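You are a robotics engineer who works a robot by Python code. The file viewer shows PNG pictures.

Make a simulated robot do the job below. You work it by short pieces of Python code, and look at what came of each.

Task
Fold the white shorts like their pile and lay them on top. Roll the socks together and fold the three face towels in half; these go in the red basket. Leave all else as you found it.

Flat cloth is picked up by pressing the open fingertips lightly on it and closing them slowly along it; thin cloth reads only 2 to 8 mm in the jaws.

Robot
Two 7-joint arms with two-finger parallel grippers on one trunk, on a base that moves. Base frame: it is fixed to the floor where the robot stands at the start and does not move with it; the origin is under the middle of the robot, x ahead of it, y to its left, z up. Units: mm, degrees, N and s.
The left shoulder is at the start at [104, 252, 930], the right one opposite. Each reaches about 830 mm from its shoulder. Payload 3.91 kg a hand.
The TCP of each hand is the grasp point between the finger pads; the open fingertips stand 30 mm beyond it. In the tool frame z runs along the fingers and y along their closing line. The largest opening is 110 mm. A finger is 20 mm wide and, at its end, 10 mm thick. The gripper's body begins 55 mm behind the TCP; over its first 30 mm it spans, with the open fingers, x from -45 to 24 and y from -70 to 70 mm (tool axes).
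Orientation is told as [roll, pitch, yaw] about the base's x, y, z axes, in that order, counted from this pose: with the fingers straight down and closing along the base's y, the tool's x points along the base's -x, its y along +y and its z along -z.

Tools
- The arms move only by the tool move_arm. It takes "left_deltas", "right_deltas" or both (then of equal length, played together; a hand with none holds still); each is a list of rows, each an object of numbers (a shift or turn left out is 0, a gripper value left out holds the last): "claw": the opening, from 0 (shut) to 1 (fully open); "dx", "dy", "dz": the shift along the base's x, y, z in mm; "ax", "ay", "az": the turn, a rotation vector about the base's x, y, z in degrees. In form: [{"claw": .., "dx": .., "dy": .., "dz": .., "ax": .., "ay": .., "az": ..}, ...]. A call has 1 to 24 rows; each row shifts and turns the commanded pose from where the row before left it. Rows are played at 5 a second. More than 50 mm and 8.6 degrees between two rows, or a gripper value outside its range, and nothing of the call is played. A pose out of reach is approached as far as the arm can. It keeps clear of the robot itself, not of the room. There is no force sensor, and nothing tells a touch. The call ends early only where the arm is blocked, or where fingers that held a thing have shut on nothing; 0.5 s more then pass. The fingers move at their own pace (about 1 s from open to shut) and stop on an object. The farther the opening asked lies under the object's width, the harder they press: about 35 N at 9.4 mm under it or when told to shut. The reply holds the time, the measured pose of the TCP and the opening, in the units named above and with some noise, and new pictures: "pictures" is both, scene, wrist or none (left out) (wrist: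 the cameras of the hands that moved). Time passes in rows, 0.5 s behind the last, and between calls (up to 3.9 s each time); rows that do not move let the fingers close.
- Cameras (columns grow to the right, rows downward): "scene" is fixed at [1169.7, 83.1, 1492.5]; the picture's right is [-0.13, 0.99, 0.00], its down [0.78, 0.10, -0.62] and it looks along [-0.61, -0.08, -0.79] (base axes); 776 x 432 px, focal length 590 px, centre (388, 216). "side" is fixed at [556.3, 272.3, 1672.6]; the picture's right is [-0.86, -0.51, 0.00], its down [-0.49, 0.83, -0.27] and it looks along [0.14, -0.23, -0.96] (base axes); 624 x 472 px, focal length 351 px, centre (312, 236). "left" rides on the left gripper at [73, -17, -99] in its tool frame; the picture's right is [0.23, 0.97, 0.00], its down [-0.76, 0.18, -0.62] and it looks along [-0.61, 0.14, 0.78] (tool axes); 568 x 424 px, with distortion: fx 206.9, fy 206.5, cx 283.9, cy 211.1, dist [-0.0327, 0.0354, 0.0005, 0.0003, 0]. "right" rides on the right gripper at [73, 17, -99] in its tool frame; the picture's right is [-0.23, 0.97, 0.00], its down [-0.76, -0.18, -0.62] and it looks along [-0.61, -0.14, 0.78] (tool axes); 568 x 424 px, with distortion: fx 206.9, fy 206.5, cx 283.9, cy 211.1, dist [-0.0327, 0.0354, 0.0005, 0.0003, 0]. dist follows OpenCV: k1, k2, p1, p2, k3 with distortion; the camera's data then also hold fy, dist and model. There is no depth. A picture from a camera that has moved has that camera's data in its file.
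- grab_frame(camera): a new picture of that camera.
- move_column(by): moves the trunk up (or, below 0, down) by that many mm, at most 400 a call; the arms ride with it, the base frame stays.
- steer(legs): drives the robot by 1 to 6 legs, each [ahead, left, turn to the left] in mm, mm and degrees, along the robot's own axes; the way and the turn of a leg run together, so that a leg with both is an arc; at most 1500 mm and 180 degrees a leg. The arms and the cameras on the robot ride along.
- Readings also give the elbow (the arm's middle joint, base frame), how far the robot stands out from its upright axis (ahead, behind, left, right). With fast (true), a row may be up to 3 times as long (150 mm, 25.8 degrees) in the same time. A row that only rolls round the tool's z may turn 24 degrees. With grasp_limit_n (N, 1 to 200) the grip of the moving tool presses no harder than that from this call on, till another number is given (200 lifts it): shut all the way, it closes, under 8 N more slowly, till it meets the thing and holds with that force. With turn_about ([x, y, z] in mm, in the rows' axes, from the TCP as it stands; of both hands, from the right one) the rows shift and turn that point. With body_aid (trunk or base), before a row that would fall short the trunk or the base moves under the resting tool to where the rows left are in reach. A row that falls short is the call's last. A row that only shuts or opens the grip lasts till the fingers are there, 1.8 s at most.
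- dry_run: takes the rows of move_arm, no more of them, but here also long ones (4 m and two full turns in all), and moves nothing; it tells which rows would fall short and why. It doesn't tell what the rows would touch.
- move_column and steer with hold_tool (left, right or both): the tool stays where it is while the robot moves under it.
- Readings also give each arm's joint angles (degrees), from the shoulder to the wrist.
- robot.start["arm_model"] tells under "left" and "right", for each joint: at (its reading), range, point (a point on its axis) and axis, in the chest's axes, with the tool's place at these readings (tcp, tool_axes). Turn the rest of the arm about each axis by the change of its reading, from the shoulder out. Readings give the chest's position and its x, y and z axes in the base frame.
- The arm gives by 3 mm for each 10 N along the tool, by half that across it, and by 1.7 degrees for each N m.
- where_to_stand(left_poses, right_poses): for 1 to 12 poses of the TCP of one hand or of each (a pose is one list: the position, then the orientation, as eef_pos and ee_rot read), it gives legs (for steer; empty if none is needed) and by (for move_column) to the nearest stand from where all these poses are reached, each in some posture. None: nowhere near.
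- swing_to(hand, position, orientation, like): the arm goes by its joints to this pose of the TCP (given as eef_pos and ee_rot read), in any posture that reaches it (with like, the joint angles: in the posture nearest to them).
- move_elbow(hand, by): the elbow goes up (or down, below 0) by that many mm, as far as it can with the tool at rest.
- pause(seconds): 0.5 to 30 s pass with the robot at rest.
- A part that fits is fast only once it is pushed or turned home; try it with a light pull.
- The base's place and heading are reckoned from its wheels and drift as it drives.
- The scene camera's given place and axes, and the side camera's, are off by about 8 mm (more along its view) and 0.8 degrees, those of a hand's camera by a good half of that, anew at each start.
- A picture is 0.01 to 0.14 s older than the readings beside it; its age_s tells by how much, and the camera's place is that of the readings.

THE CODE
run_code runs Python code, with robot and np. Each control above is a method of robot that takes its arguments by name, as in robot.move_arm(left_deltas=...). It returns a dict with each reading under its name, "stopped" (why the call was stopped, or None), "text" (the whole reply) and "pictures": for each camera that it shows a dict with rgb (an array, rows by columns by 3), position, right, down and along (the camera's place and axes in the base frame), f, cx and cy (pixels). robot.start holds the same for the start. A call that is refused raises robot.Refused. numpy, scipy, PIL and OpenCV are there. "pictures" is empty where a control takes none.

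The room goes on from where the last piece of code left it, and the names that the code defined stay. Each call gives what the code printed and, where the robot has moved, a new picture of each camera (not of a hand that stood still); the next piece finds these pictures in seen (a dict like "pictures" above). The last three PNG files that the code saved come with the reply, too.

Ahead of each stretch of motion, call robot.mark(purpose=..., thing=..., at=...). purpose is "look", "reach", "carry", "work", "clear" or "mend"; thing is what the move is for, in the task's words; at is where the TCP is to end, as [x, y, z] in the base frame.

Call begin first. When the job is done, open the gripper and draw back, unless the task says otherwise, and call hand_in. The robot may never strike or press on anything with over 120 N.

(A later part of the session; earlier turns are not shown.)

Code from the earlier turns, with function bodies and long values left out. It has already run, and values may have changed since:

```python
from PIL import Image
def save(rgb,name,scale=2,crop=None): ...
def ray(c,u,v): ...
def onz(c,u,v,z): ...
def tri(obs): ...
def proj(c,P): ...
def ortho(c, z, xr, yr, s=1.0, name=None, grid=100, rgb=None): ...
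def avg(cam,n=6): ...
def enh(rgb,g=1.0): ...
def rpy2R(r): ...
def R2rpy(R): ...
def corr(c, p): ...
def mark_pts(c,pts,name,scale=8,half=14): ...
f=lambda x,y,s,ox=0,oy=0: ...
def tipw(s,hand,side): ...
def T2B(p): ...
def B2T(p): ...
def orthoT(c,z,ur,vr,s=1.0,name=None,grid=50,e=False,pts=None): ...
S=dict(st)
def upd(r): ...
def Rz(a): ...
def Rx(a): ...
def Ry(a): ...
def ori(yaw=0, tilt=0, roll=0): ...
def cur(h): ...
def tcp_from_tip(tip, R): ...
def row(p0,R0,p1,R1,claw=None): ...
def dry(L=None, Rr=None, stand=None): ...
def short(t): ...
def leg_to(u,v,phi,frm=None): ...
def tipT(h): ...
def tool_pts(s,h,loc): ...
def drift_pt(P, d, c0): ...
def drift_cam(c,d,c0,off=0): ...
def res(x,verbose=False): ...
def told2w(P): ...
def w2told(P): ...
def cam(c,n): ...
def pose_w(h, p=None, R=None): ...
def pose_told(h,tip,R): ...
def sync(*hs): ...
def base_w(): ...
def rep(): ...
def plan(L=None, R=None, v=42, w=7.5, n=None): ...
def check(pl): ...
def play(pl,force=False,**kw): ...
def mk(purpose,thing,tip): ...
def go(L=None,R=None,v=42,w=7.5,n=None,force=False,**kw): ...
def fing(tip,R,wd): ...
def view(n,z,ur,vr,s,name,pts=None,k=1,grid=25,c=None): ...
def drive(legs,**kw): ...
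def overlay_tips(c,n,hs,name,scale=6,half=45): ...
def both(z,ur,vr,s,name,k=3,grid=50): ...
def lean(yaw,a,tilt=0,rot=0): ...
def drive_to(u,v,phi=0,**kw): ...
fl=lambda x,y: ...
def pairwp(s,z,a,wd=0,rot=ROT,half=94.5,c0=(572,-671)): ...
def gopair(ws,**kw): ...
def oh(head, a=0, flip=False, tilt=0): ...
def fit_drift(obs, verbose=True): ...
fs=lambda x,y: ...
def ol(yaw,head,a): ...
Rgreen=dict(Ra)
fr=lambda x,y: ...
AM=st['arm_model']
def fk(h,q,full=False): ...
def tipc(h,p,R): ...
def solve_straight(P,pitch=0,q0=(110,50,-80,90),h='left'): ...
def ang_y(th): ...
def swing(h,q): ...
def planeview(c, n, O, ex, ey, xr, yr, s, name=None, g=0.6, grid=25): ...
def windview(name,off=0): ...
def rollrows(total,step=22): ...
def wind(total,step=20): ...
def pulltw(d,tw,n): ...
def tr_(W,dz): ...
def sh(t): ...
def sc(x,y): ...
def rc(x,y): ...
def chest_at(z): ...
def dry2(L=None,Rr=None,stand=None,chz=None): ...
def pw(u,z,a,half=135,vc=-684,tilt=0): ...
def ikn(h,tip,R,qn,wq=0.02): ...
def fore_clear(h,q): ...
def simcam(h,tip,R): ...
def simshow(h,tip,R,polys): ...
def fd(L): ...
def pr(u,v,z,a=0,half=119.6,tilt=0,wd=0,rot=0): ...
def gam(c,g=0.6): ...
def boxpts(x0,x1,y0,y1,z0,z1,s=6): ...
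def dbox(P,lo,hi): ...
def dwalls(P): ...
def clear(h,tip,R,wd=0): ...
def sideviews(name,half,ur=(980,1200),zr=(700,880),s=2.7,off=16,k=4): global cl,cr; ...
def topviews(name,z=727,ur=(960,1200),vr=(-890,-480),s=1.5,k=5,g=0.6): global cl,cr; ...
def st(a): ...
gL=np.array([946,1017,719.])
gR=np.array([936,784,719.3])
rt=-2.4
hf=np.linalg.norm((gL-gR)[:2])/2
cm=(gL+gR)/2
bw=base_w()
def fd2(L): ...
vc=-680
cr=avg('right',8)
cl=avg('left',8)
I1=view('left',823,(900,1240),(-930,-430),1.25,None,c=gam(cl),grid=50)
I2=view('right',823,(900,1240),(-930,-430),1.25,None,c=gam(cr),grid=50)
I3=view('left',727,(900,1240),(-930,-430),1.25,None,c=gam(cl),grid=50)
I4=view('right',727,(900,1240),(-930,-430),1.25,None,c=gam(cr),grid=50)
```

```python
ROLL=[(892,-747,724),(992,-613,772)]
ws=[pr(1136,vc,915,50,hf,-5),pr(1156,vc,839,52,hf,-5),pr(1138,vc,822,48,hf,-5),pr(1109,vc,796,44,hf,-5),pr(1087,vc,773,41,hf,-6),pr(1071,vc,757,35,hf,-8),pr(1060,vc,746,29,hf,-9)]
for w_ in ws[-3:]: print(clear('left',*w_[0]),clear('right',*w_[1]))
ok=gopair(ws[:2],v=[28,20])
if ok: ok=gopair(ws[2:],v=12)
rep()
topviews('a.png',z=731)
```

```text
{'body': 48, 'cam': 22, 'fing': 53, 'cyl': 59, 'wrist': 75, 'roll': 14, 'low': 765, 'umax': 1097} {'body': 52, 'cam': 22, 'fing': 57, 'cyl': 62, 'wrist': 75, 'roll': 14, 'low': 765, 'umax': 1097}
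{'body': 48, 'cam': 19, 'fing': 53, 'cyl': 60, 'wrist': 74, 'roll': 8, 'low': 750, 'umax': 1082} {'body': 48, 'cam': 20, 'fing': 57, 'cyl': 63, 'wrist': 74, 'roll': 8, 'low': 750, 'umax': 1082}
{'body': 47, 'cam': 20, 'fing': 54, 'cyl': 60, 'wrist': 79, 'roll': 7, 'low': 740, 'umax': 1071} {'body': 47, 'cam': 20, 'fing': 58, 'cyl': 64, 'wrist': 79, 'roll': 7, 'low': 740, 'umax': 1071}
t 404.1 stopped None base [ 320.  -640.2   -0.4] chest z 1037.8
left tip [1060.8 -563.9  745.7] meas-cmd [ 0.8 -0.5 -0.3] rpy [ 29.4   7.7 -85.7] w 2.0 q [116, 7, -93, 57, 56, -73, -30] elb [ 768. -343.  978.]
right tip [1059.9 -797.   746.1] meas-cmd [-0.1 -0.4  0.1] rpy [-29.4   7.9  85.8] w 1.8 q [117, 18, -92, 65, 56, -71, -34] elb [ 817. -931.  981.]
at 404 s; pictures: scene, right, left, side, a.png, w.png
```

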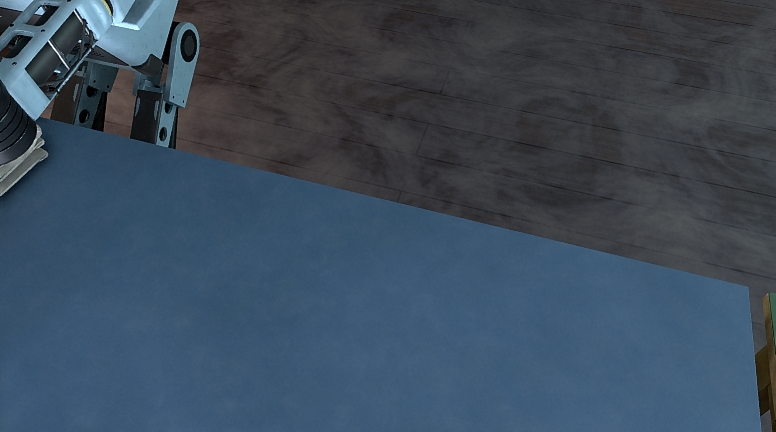

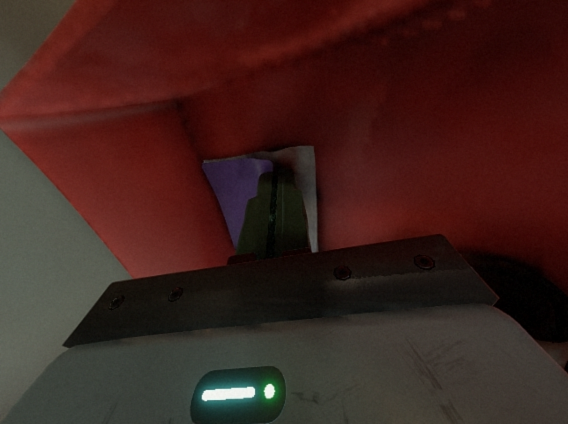

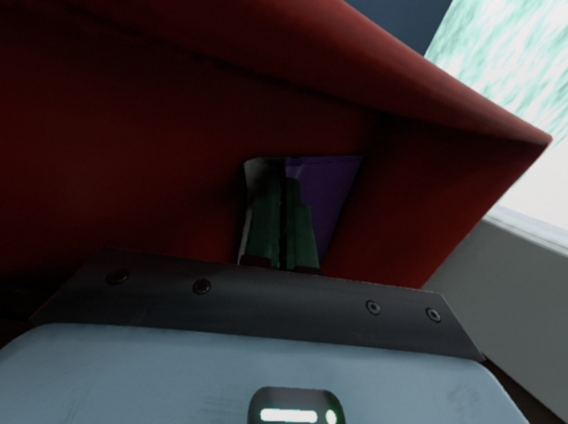

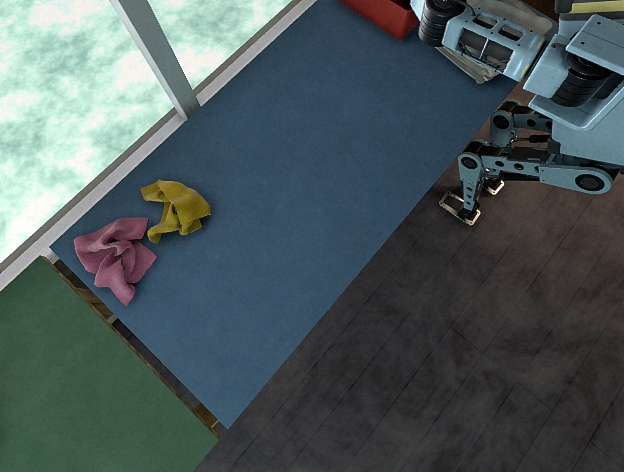

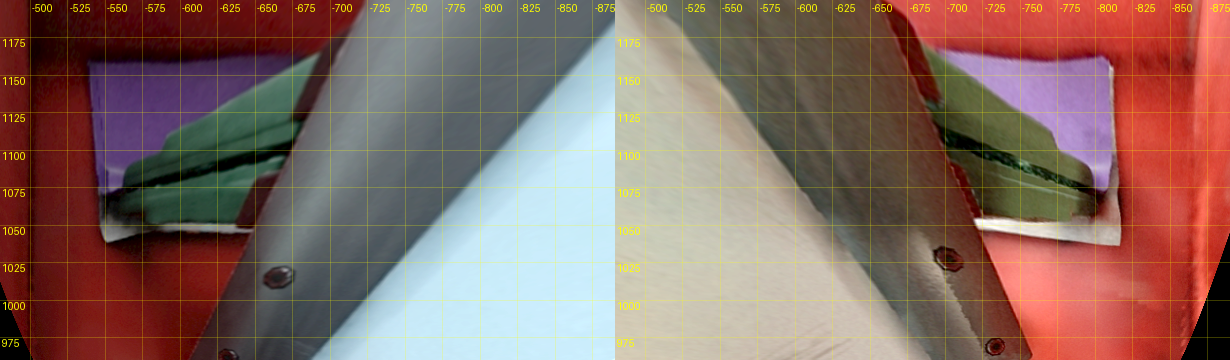

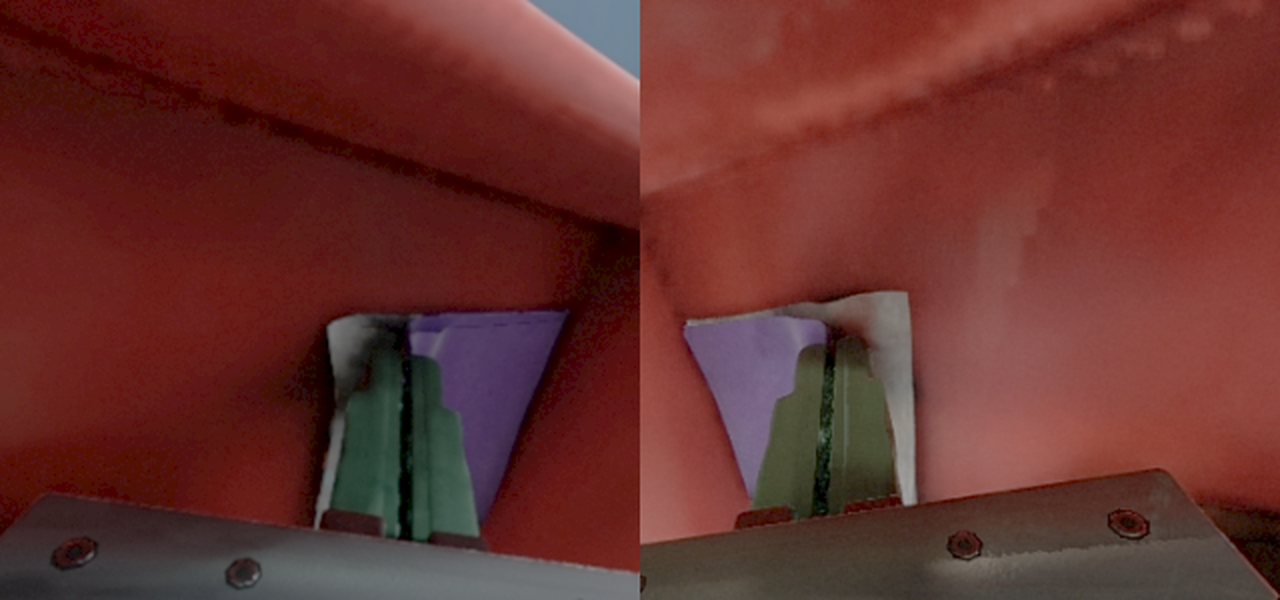

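```python
mk('clear','purple face towel',(985,-797,870))
ok=gopair([pr(1057,vc,747,27,hf,-9,26),pr(1020,vc,745,16,hf,-8,30),pr(1006,vc,795,14,hf,-6,40),pr(985,vc,880,10,hf,0,52)],v=[12,12,25,34],n=[3,3,2,3])
rep()
topviews('a.png',z=731,ur=(860,1200))
print(B2T(onz(cam(avg('scene',1),'scene'),76,10,0)))
```

```text
t 407.0 stopped None base [ 320.  -640.2   -0.4] chest z 1036.2
left tip [ 985.2 -563.5  880.5] meas-cmd [ 0.2 -0.1  0.5] rpy [ 10.   -0.1 -90. ] w 52.4 q [126, 14, -80, 66, 79, -94, -38] elb [ 764. -304. 1040.]
right tip [ 984.6 -798.2  880.2] meas-cmd [-0.4 -1.6  0.2] rpy [-10.    0.1  89.9] w 52.0 q [128, 23, -82, 71, 82, -93, -44] elb [ 814. -964. 1047.]
[ -743.40552328 -1780.96561371     0.        ]
at 407 s; pictures: scene, right, left, side, a.png, w.png
```

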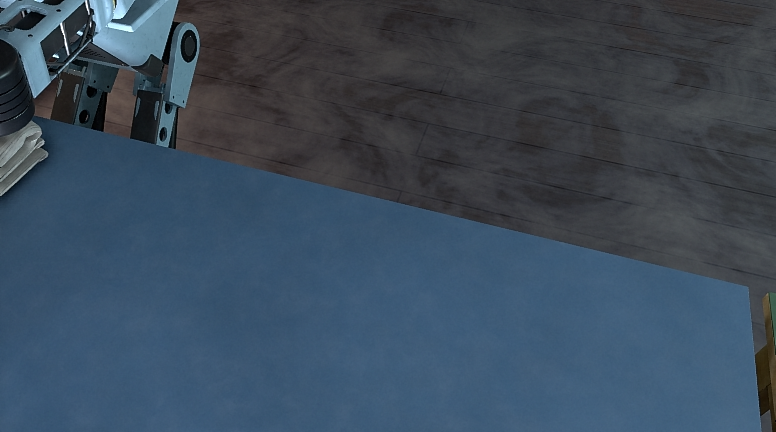

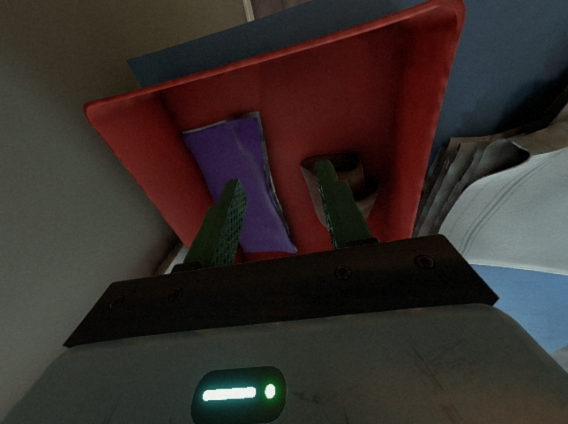

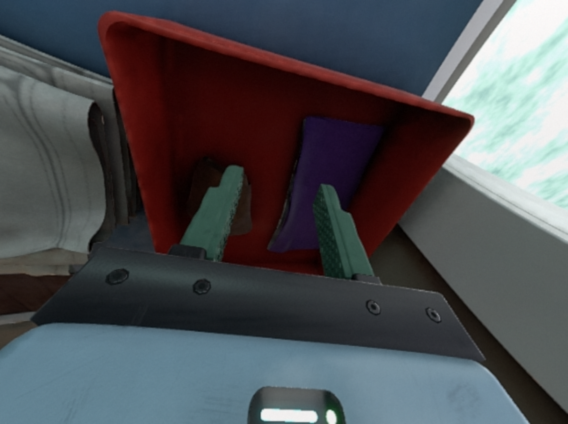

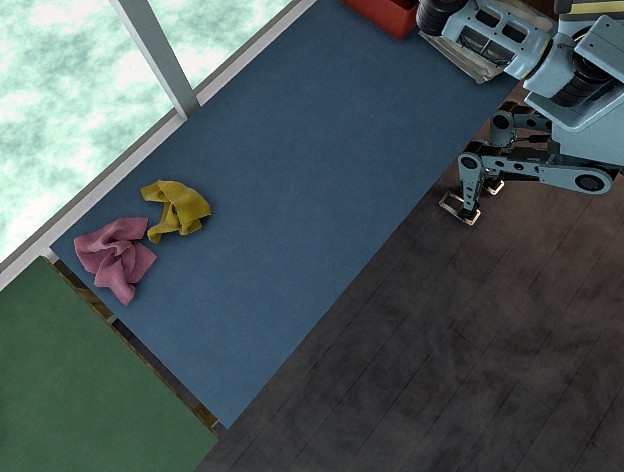

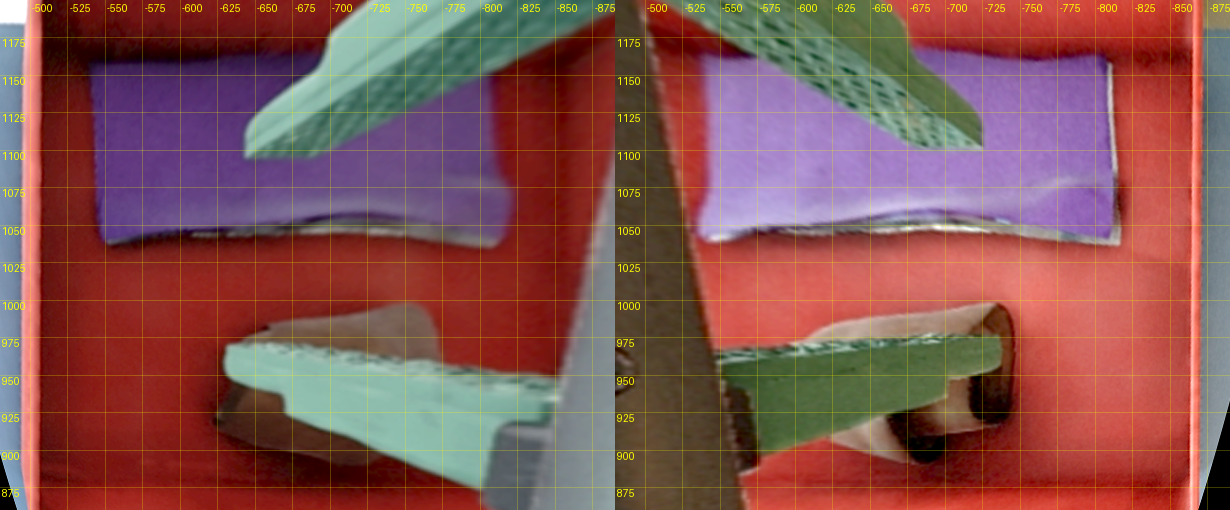

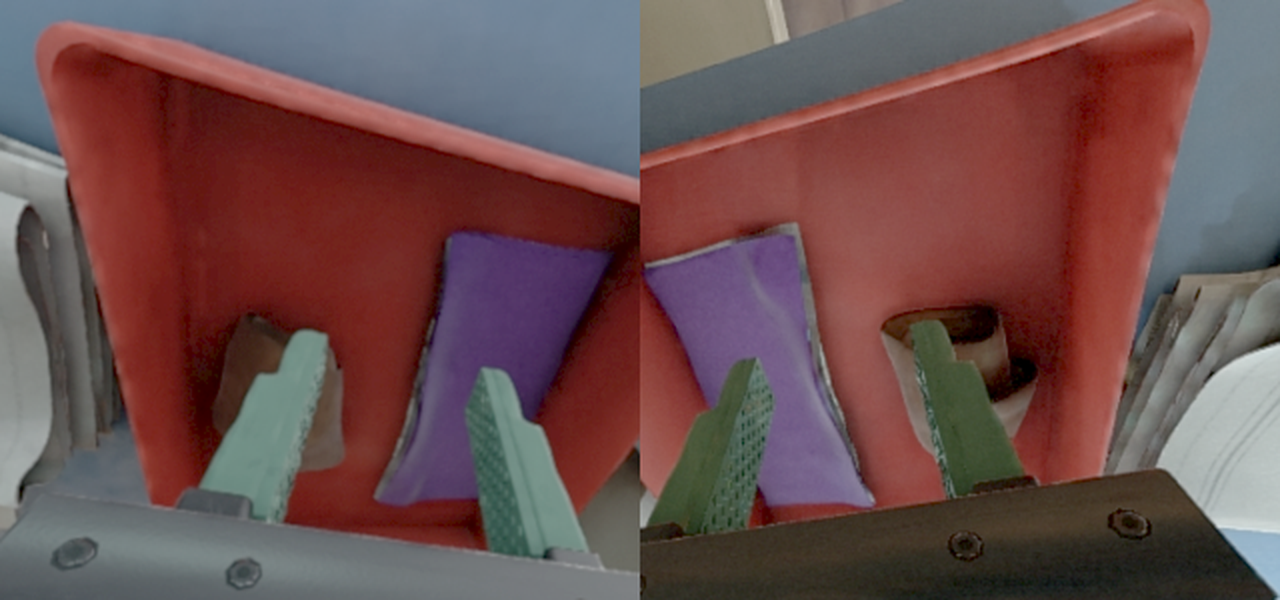

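```python
bw=base_w()
def opt(head,down=5): return Rz(head)@ori(180,-(90-down))   # fingers along the heading, camera on top
print(opt(-110)[:,2].round(2),opt(-110)[:,0].round(2))
for hd,du,dv,z_ in ((-110,230,760,1150),(-115,200,780,1200),(-120,150,780,1150),(-100,260,740,1200)):
    Wl=[(np.array([860,bw[1]+330,980.]),opt(80,55)),(np.array([bw[0]+du,bw[1]+dv,z_],float),opt(-hd))]
    Wr=[(np.array([860,bw[1]-380,980.]),opt(-80,55)),(np.array([bw[0]+du,bw[1]-dv,z_],float),opt(hd))]
    pl=plan(Wl,Wr,v=45);print(hd,check(pl)[0],sh(check(pl)[1]))
```

```text
[-0.34 -0.94 -0.09] [-0.03 -0.08  1.  ]
-110 19 left row 9, 10, 11, 12, 13, 14, 15, 16, 17, 18, 19  row 9: joint 1, 6 at its end (1 is at the shoulder); short by 3.0 mm and 0.0 degrees
-115 20 left row 9, 10, 11, 12, 13, 14, 15, 16, 17, 18, 19, 20  row 9: joint 1, 6 at its end (1 is at the shoulder); short by 4.0 mm and 0.0 degrees
-120 21 left row 10, 11, 12, 13, 14, 15, 16, 17, 18, 19, 20, 21  row 10: joint 1, 6 at its end (1 is at the shoulder); short by 41.0 mm and 5.0 degrees
-100 19 left row 10, 11, 12, 13, 14, 15, 16, 17, 18, 19  row 10: joint 1, 6 at its end (1 is at the shoulder); short by 44.0 mm and 5.0 degrees
at 407 s; pictures: scene, side
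```

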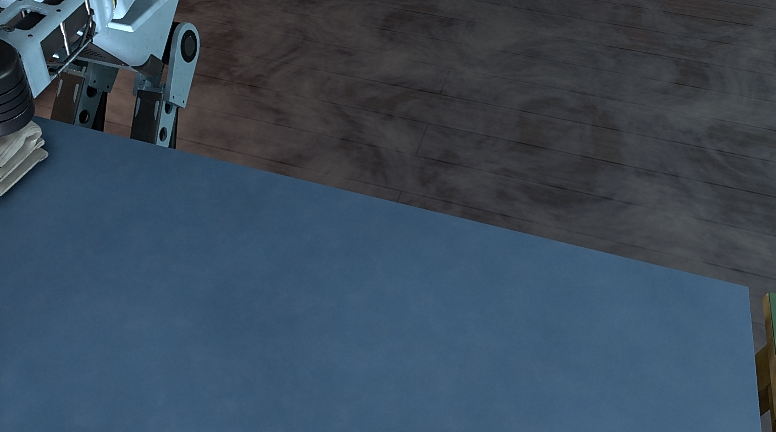

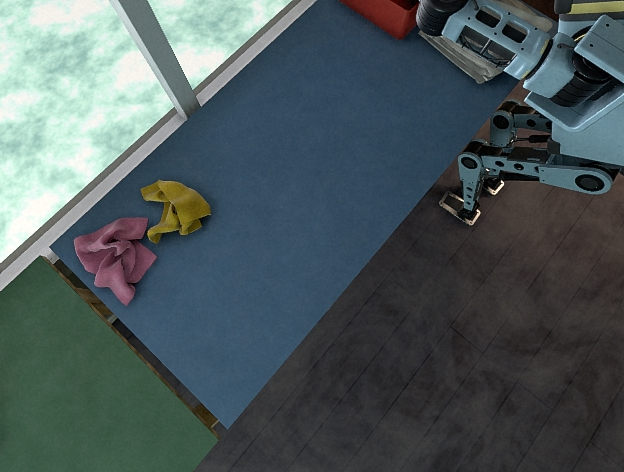

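```python
def vismask(h,uv):
    x_,y_=uv[...,0],uv[...,1]
    if h=='left': x_=568-x_
    top=np.interp(x_,[0,60,110,440,500,568],[400,345,280,228,300,330])-(8 if h=='right' else -2)
    fing=((x_>130)&(x_<215)&(y_>185))|((x_>355)&(x_<450)&(y_>150))
    return (x_>3)&(x_<565)&(y_>3)&(y_<top)&~fing
Pw=np.array([[u,v,740.] for u in np.linspace(-800,700,8) for v in (-1780,-2050,-2350)])
res=[];qn=np.array(S['right_joint angles'],float);rg=np.array(AM['right']['range'])
for yaw in (150,165,180,195):
  for a_ in (15,30,45):
    for tl_ in (0,15,30):
      R_=Rx(-a_)@ori(yaw,tl_)
      for tip in ((700,-1150,1100),(650,-1250,1100),(750,-1050,1130),(600,-1300,1150)):
        c_=simcam('right',tip,R_);uv=proj(c_,T2B(Pw));m=vismask('right',uv).mean()
        if m>0.8:
            q,e=ikn('right',tip,R_,qn)
            if e<1: res.append((round(m,2),yaw,a_,tl_,tip,round(float(np.min(np.minimum(q-rg[:,0],rg[:,1]-q)))),q.round().astype(int).tolist()))
res.sort(key=lambda r:(-r[0],-r[5]))
for r_ in res[:12]:print(r_)
```

```text
at 407 s; pictures: none, as the robot has not moved
```

```python
rng=np.random.default_rng(0);res=[]
for h in ('right','left'):
    qn=np.array(S[h+'_joint angles'],float);rg=np.array(AM[h]['range'])
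    for i in range(6000):
        q=np.clip(qn+rng.normal(0,1,7)*[20,30,25,25,40,35,60],rg[:,0]+6,rg[:,1]-6)
        p,R_,js=fk(h,q,True);t_,R_=tipc(h,p,R_)
        if t_[2]<1000 or t_[0]>1000: continue
        c_=simcam(h,t_,R_);cz=B2T(c_['position'])
        if cz[2]<1150: continue
        m=vismask(h,proj(c_,T2B(Pw))).mean()
        if m>0.8: res.append((round(float(np.abs(q-qn).max())),h,round(m,2),t_.round().tolist(),cz.round().tolist(),R_[:,2].round(2).tolist(),q.round().astype(int).tolist()))
res.sort()
for r_ in [r for r in res if r[1]=='right'][:8]+[r for r in res if r[1]=='left'][:6]:print(r_)
```

```text
(91, 'right', np.float64(0.88), [610.0, -1470.0, 1209.0], [702.0, -1353.0, 1218.0], [-0.64, -0.58, -0.5], [163, 53, -82, 18, -9, -109, 30])
(35, 'left', np.float64(0.92), [843.0, -707.0, 1398.0], [864.0, -565.0, 1362.0], [0.19, -0.97, -0.12], [147, 13, -45, 66, 110, -62, -60])
(36, 'left', np.float64(0.96), [723.0, -772.0, 1309.0], [718.0, -623.0, 1324.0], [-0.04, -0.84, -0.53], [149, 3, -44, 73, 111, -82, -6])
(38, 'left', np.float64(0.96), [741.0, -776.0, 1225.0], [817.0, -668.0, 1298.0], [-0.18, -0.54, -0.82], [152, -5, -54, 57, 118, -101, -69])
(39, 'left', np.float64(0.88), [587.0, -735.0, 1293.0], [639.0, -616.0, 1370.0], [0.17, -0.83, -0.52], [156, 12, -41, 105, 105, -79, -70])
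(41, 'left', np.float64(1.0), [409.0, -893.0, 1173.0], [493.0, -774.0, 1213.0], [-0.39, -0.63, -0.68], [158, -17, -55, 95, 120, -60, -12])
(43, 'left', np.float64(1.0), [528.0, -868.0, 1228.0], [620.0, -753.0, 1260.0], [-0.34, -0.72, -0.61], [153, -8, -53, 88, 122, -67, -40])
at 407 s; pictures: none, as the robot has not moved
```

```python
mk('look','third face towel',(780,-680,1270))
ok=go(L=[((900,-560,1050),ori(-100,15),70),((790,-670,1265),ori(-116,38),100)],v=45)
rep()
cl=avg('left',16)
Image.fromarray(enh(cl['rgb'],0.7)[0:330][::-1,::-1]).resize((1420,825),Image.LANCZOS).save('b.png')
view('left',740,(-1100,1200),(-2600,-1500),0.55,'c.png',c=gam(cl,0.8),grid=100)
```

```text
t 409.6 stopped None base [ 320.  -640.3   -0.4] chest z 1036.8
left tip [ 789.6 -670.  1264.4] meas-cmd [-0.4 -0.  -0.6] rpy [   0.   -38.  -116.1] w 100.4 q [159, 2, -61, 37, 131, -114, -47] elb [ 708. -381. 1226.]
right tip [ 984.5 -798.   879.9] meas-cmd [-0.5 -1.4 -0.1] rpy [-10.    0.2  89.9] w 52.0 q [128, 23, -82, 71, 82, -93, -44] elb [ 814. -964. 1047.]
at 410 s; pictures: scene, left, side, b.png, c.png
```

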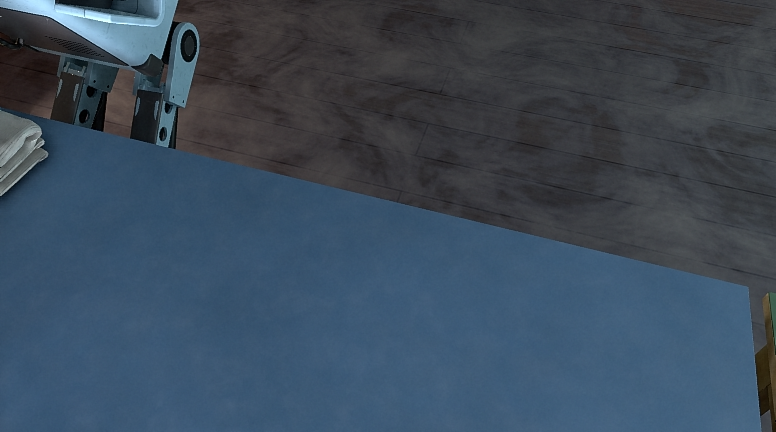

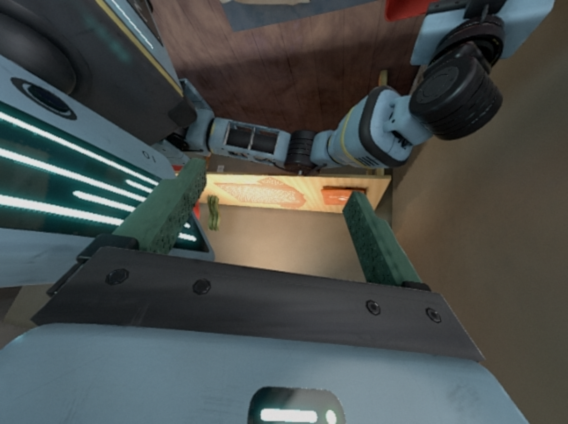

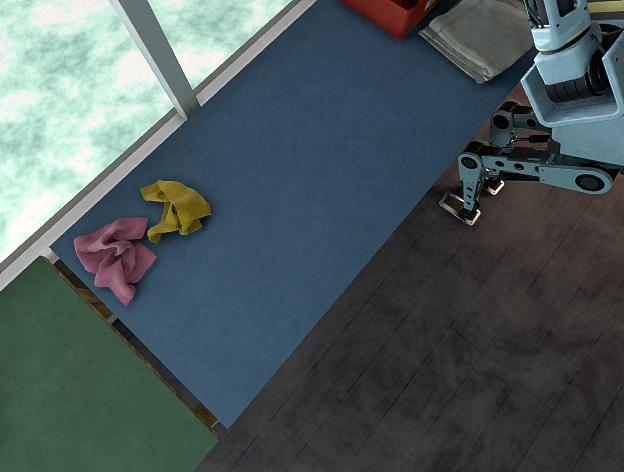

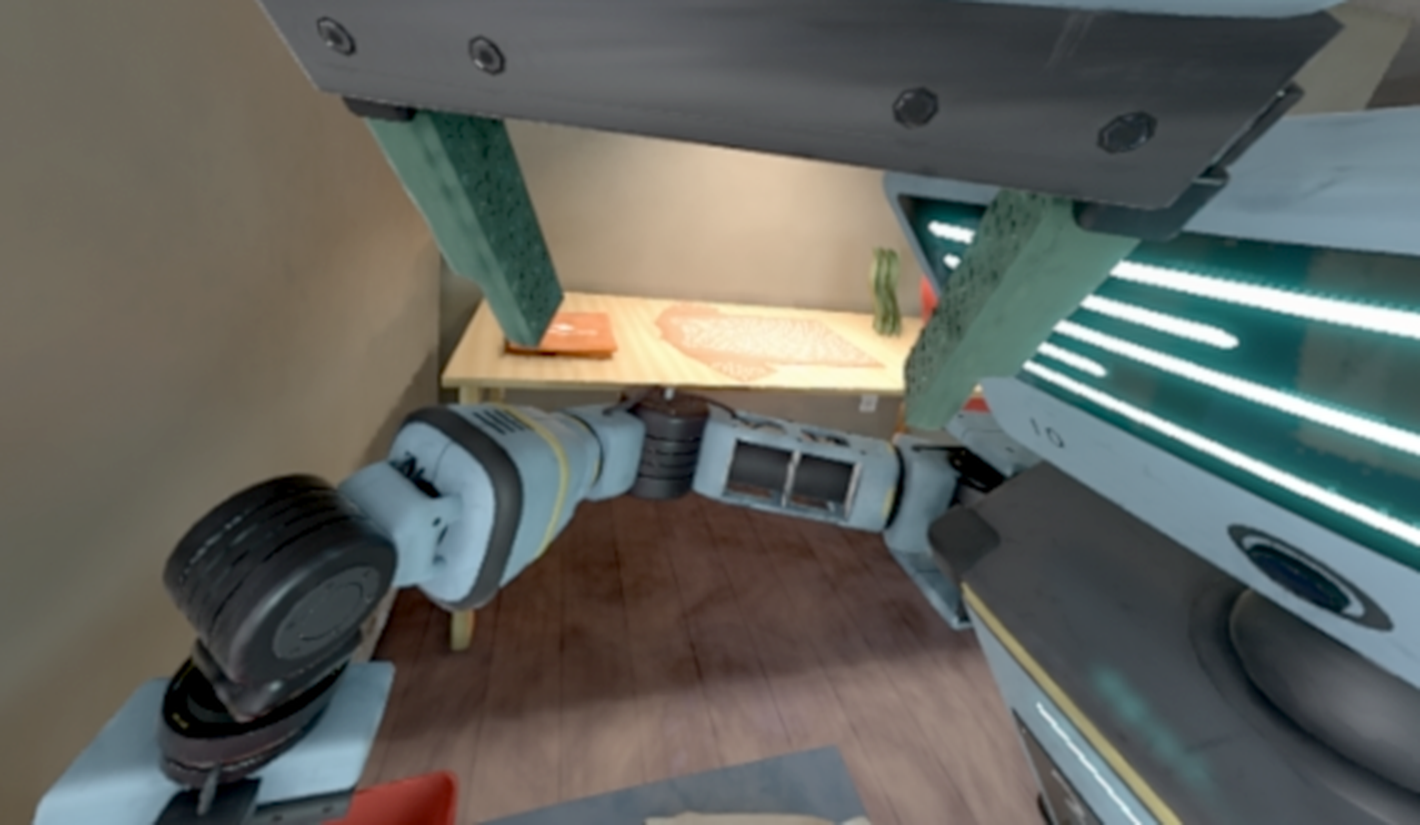

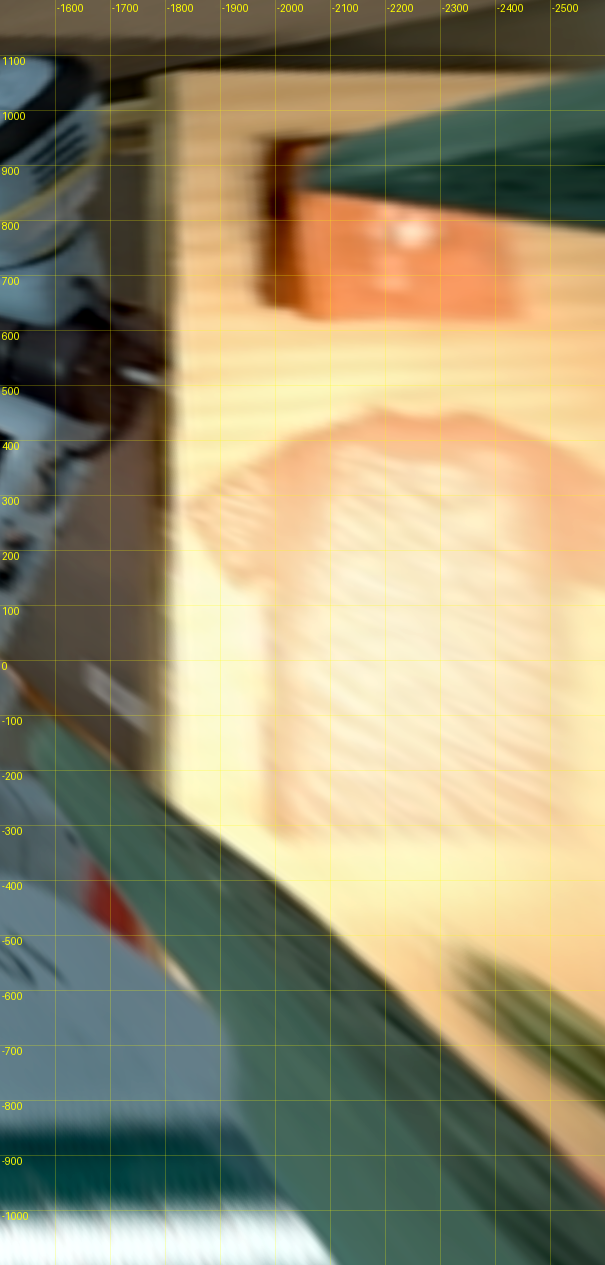

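```python
cl_B=cl;clB=cam(cl,'left')
cr_ref=avg('right',24)
Image.fromarray(st(cl['rgb'][170:240,180:400][::-1,::-1])).resize((1320,420),Image.LANCZOS).save('b.png')
bw=base_w()
mk('look','third face towel',(950,330,880))
ok=go(L=[((850,-560,1060),ori(-98,12),70),((bw[0]+560,bw[1]+160,920),lean(-90,12),52)],R=[((930,-790,905),lean(90,11),52),((bw[0]+560,bw[1]-130,920),lean(90,12),52)],v=45)
if ok: drive([[-62,400,0.4],[0,650,0]])
rep()
cr=avg('right',12);cl=avg('left',12)
I1=view('left',735,(840,1220),(240,760),1.35,None,c=cl,grid=50);I2=view('right',735,(840,1220),(240,760),1.35,None,c=cr,grid=50)
Image.fromarray(np.hstack([I1,I2])).save('a.png')
```

```text
t 422.1 stopped None base [278.4 421.7  -0.4] chest z 1036.5
left tip [833.6 584.1 919.7] meas-cmd [0. 0. 0.] rpy [ 12.3  -0.1 -89.9] w 51.6 q [137, 38, -89, 103, 91, -92, -24] elb [ 536.  870. 1089.]
right tip [833.5 292.8 920.1] meas-cmd [0. 0. 0.] rpy [-12.   -0.1  89.9] w 52.0 q [130, 31, -78, 99, 86, -99, -23] elb [ 642.   47. 1061.]
at 422 s; pictures: scene, right, left, side, b.png, a.png
```

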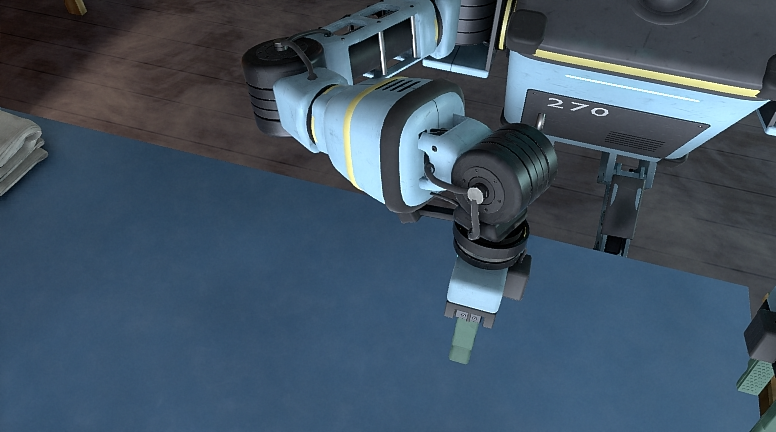

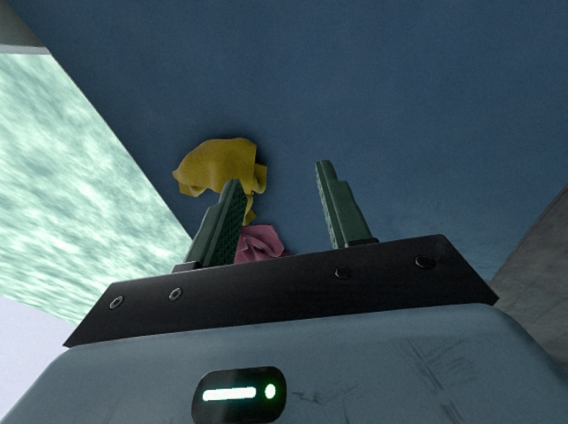

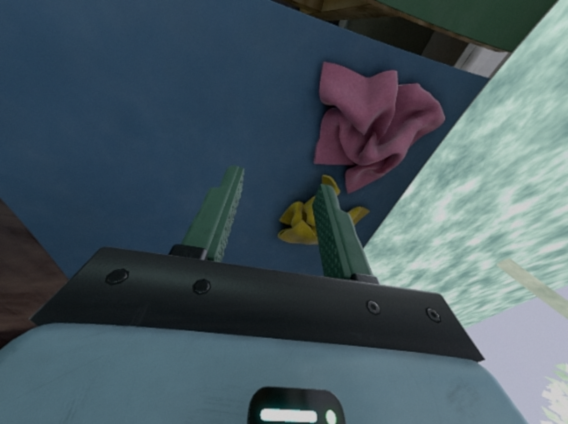

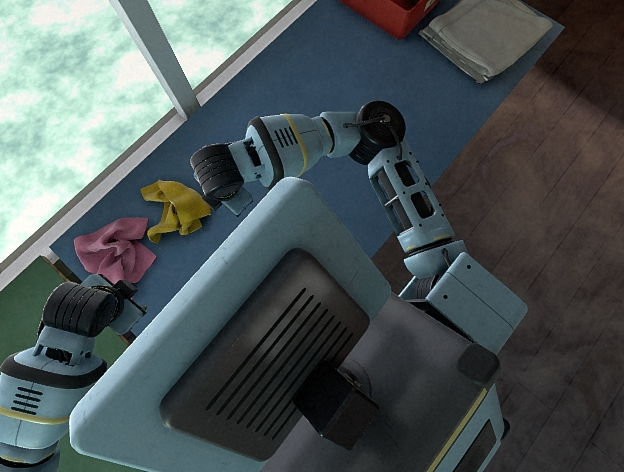

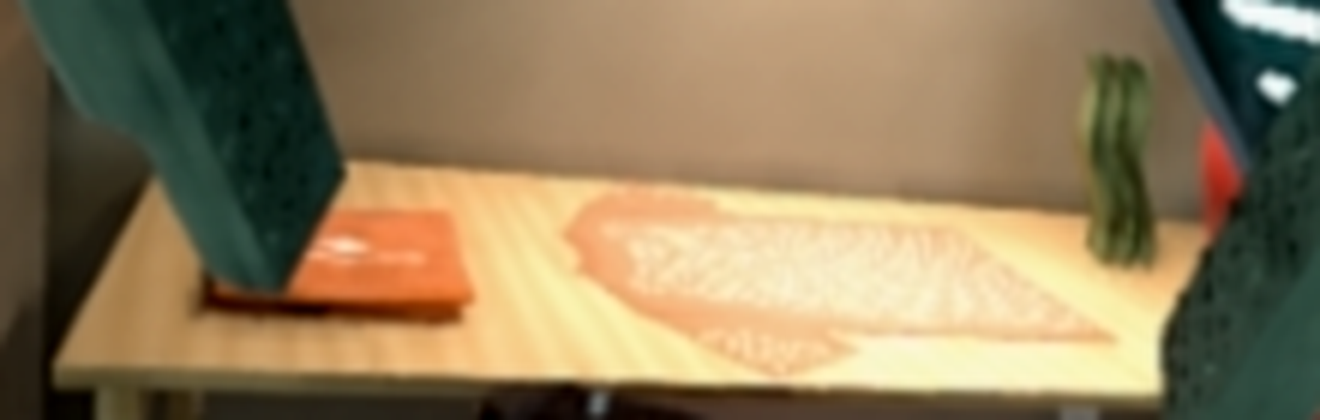

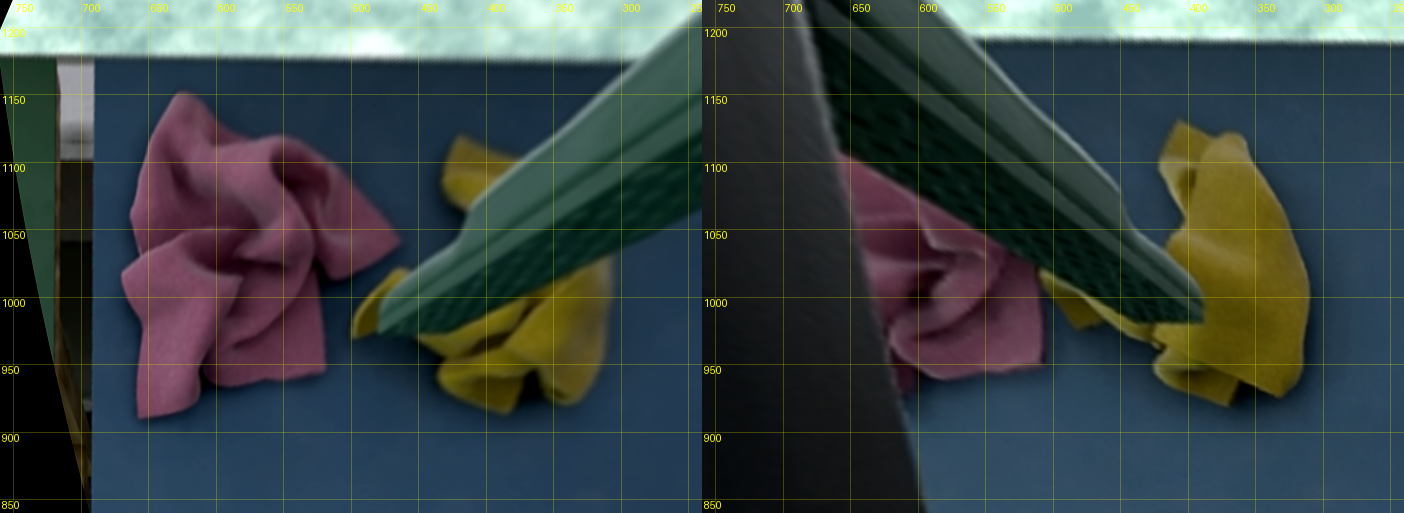

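```python
mk('look','third face towel',(1015,385,815))
ok=go(L=[((1015,565,808),lean(-90,22),100)],R=[((1015,385,815),lean(90,22),100)],v=36)
rep()
cr=avg('right',30);cl=avg('left',30);cl_p,cr_y=cl,cr
Image.fromarray(st(cl['rgb'][0:290,130:500])).resize((1110,870),Image.LANCZOS).save('a.png')
Image.fromarray(st(cr['rgb'][0:290,90:460])).resize((1110,870),Image.LANCZOS).save('b.png')
Image.fromarray(st(cr_ref['rgb'][90:270,160:400])).resize((960,720),Image.LANCZOS).save('c.png')
```

```text
t 424.1 stopped None base [278.4 421.7  -0.4] chest z 1037.5
left tip [1014.2  564.4  808.1] meas-cmd [-0.8 -0.6  0.1] rpy [ 22.    0.1 -89.9] w 99.6 q [124, 19, -93, 62, 76, -71, -44] elb [ 597.  775. 1024.]
right tip [1014.7  384.5  815.2] meas-cmd [-0.3 -0.5  0.2] rpy [-22.   0.  90.] w 100.4 q [122, 1, -84, 45, 68, -76, -45] elb [ 659.  219. 1013.]
at 424 s; pictures: scene, right, left, side, a.png, b.png, c.png
```

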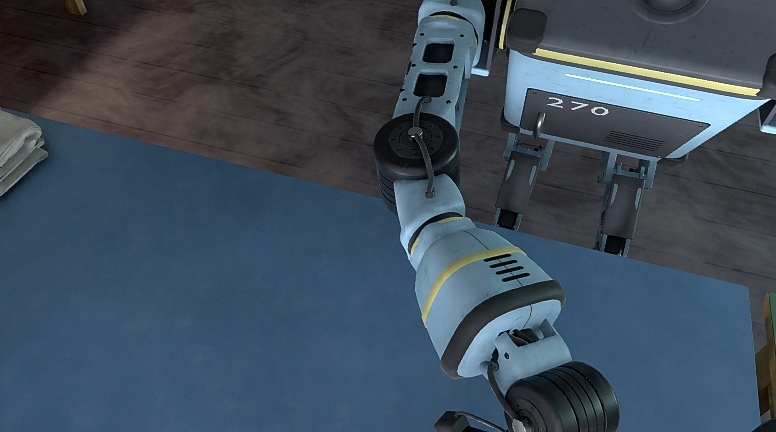

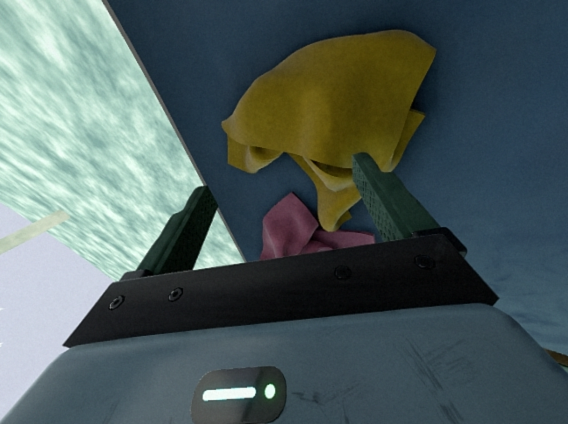

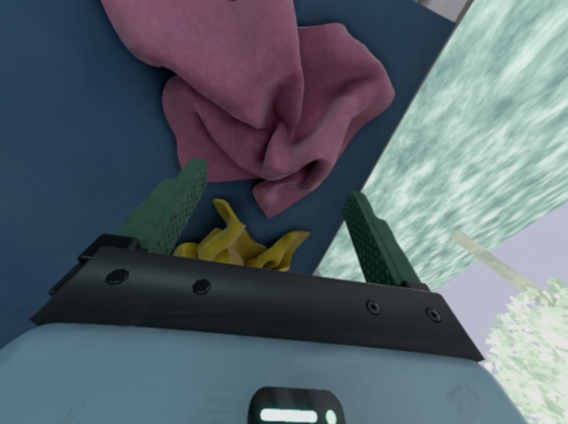

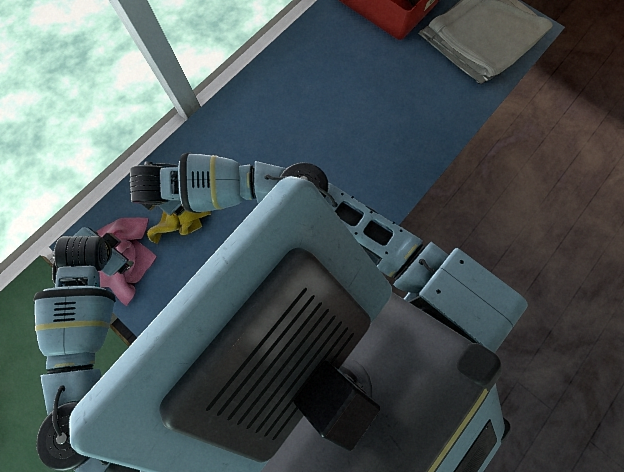

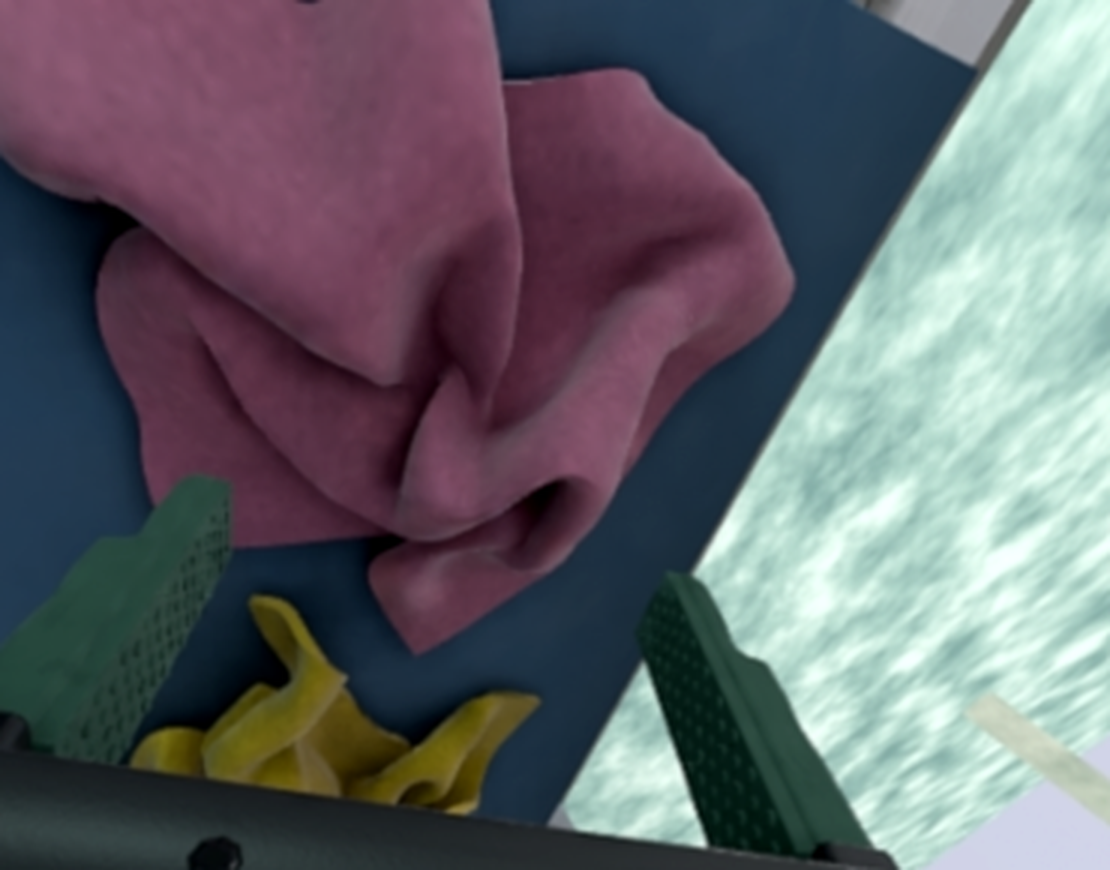

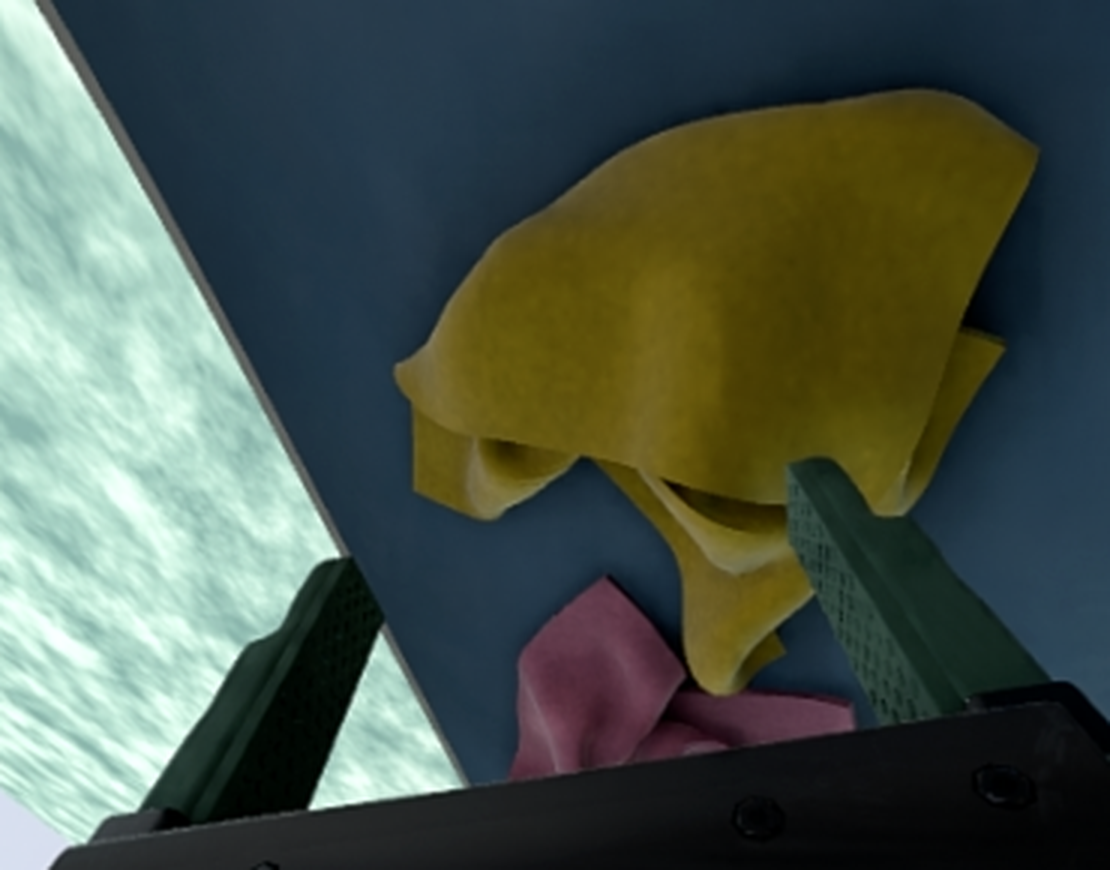

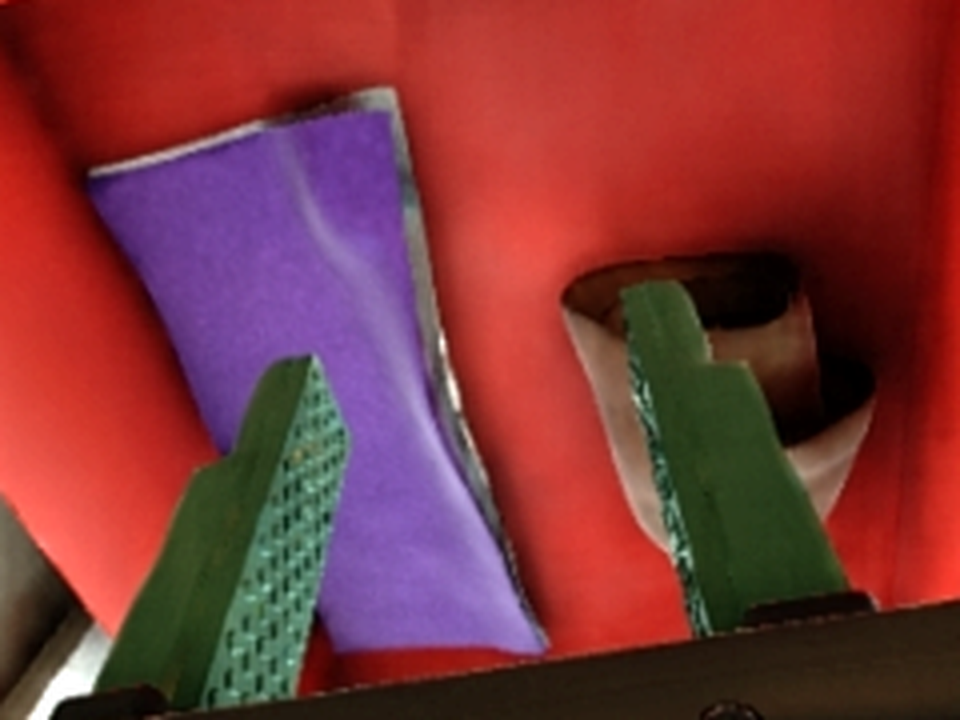

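```python
Image.fromarray(st(cl_B['rgb'][185:245,185:245])).resize((900,900),Image.LANCZOS).save('b.png')
o,d=ray(clB,213,196);pb=onz(clB,213,196,722);print('base',B2T(pb).round())
o,d=ray(clB,214,229);hd_=np.linalg.norm((pb-o)[:2]);print('top z',(o+d*hd_/np.linalg.norm(d[:2]))[2])
Image.fromarray(enh(Rgreen['rgb'],0.8)).resize((1136,848),Image.LANCZOS).save('a.png')
```

```text
base [ -635. -2444.   722.]
top z 1086.8461709179057
at 424 s; pictures: b.png, a.png
```

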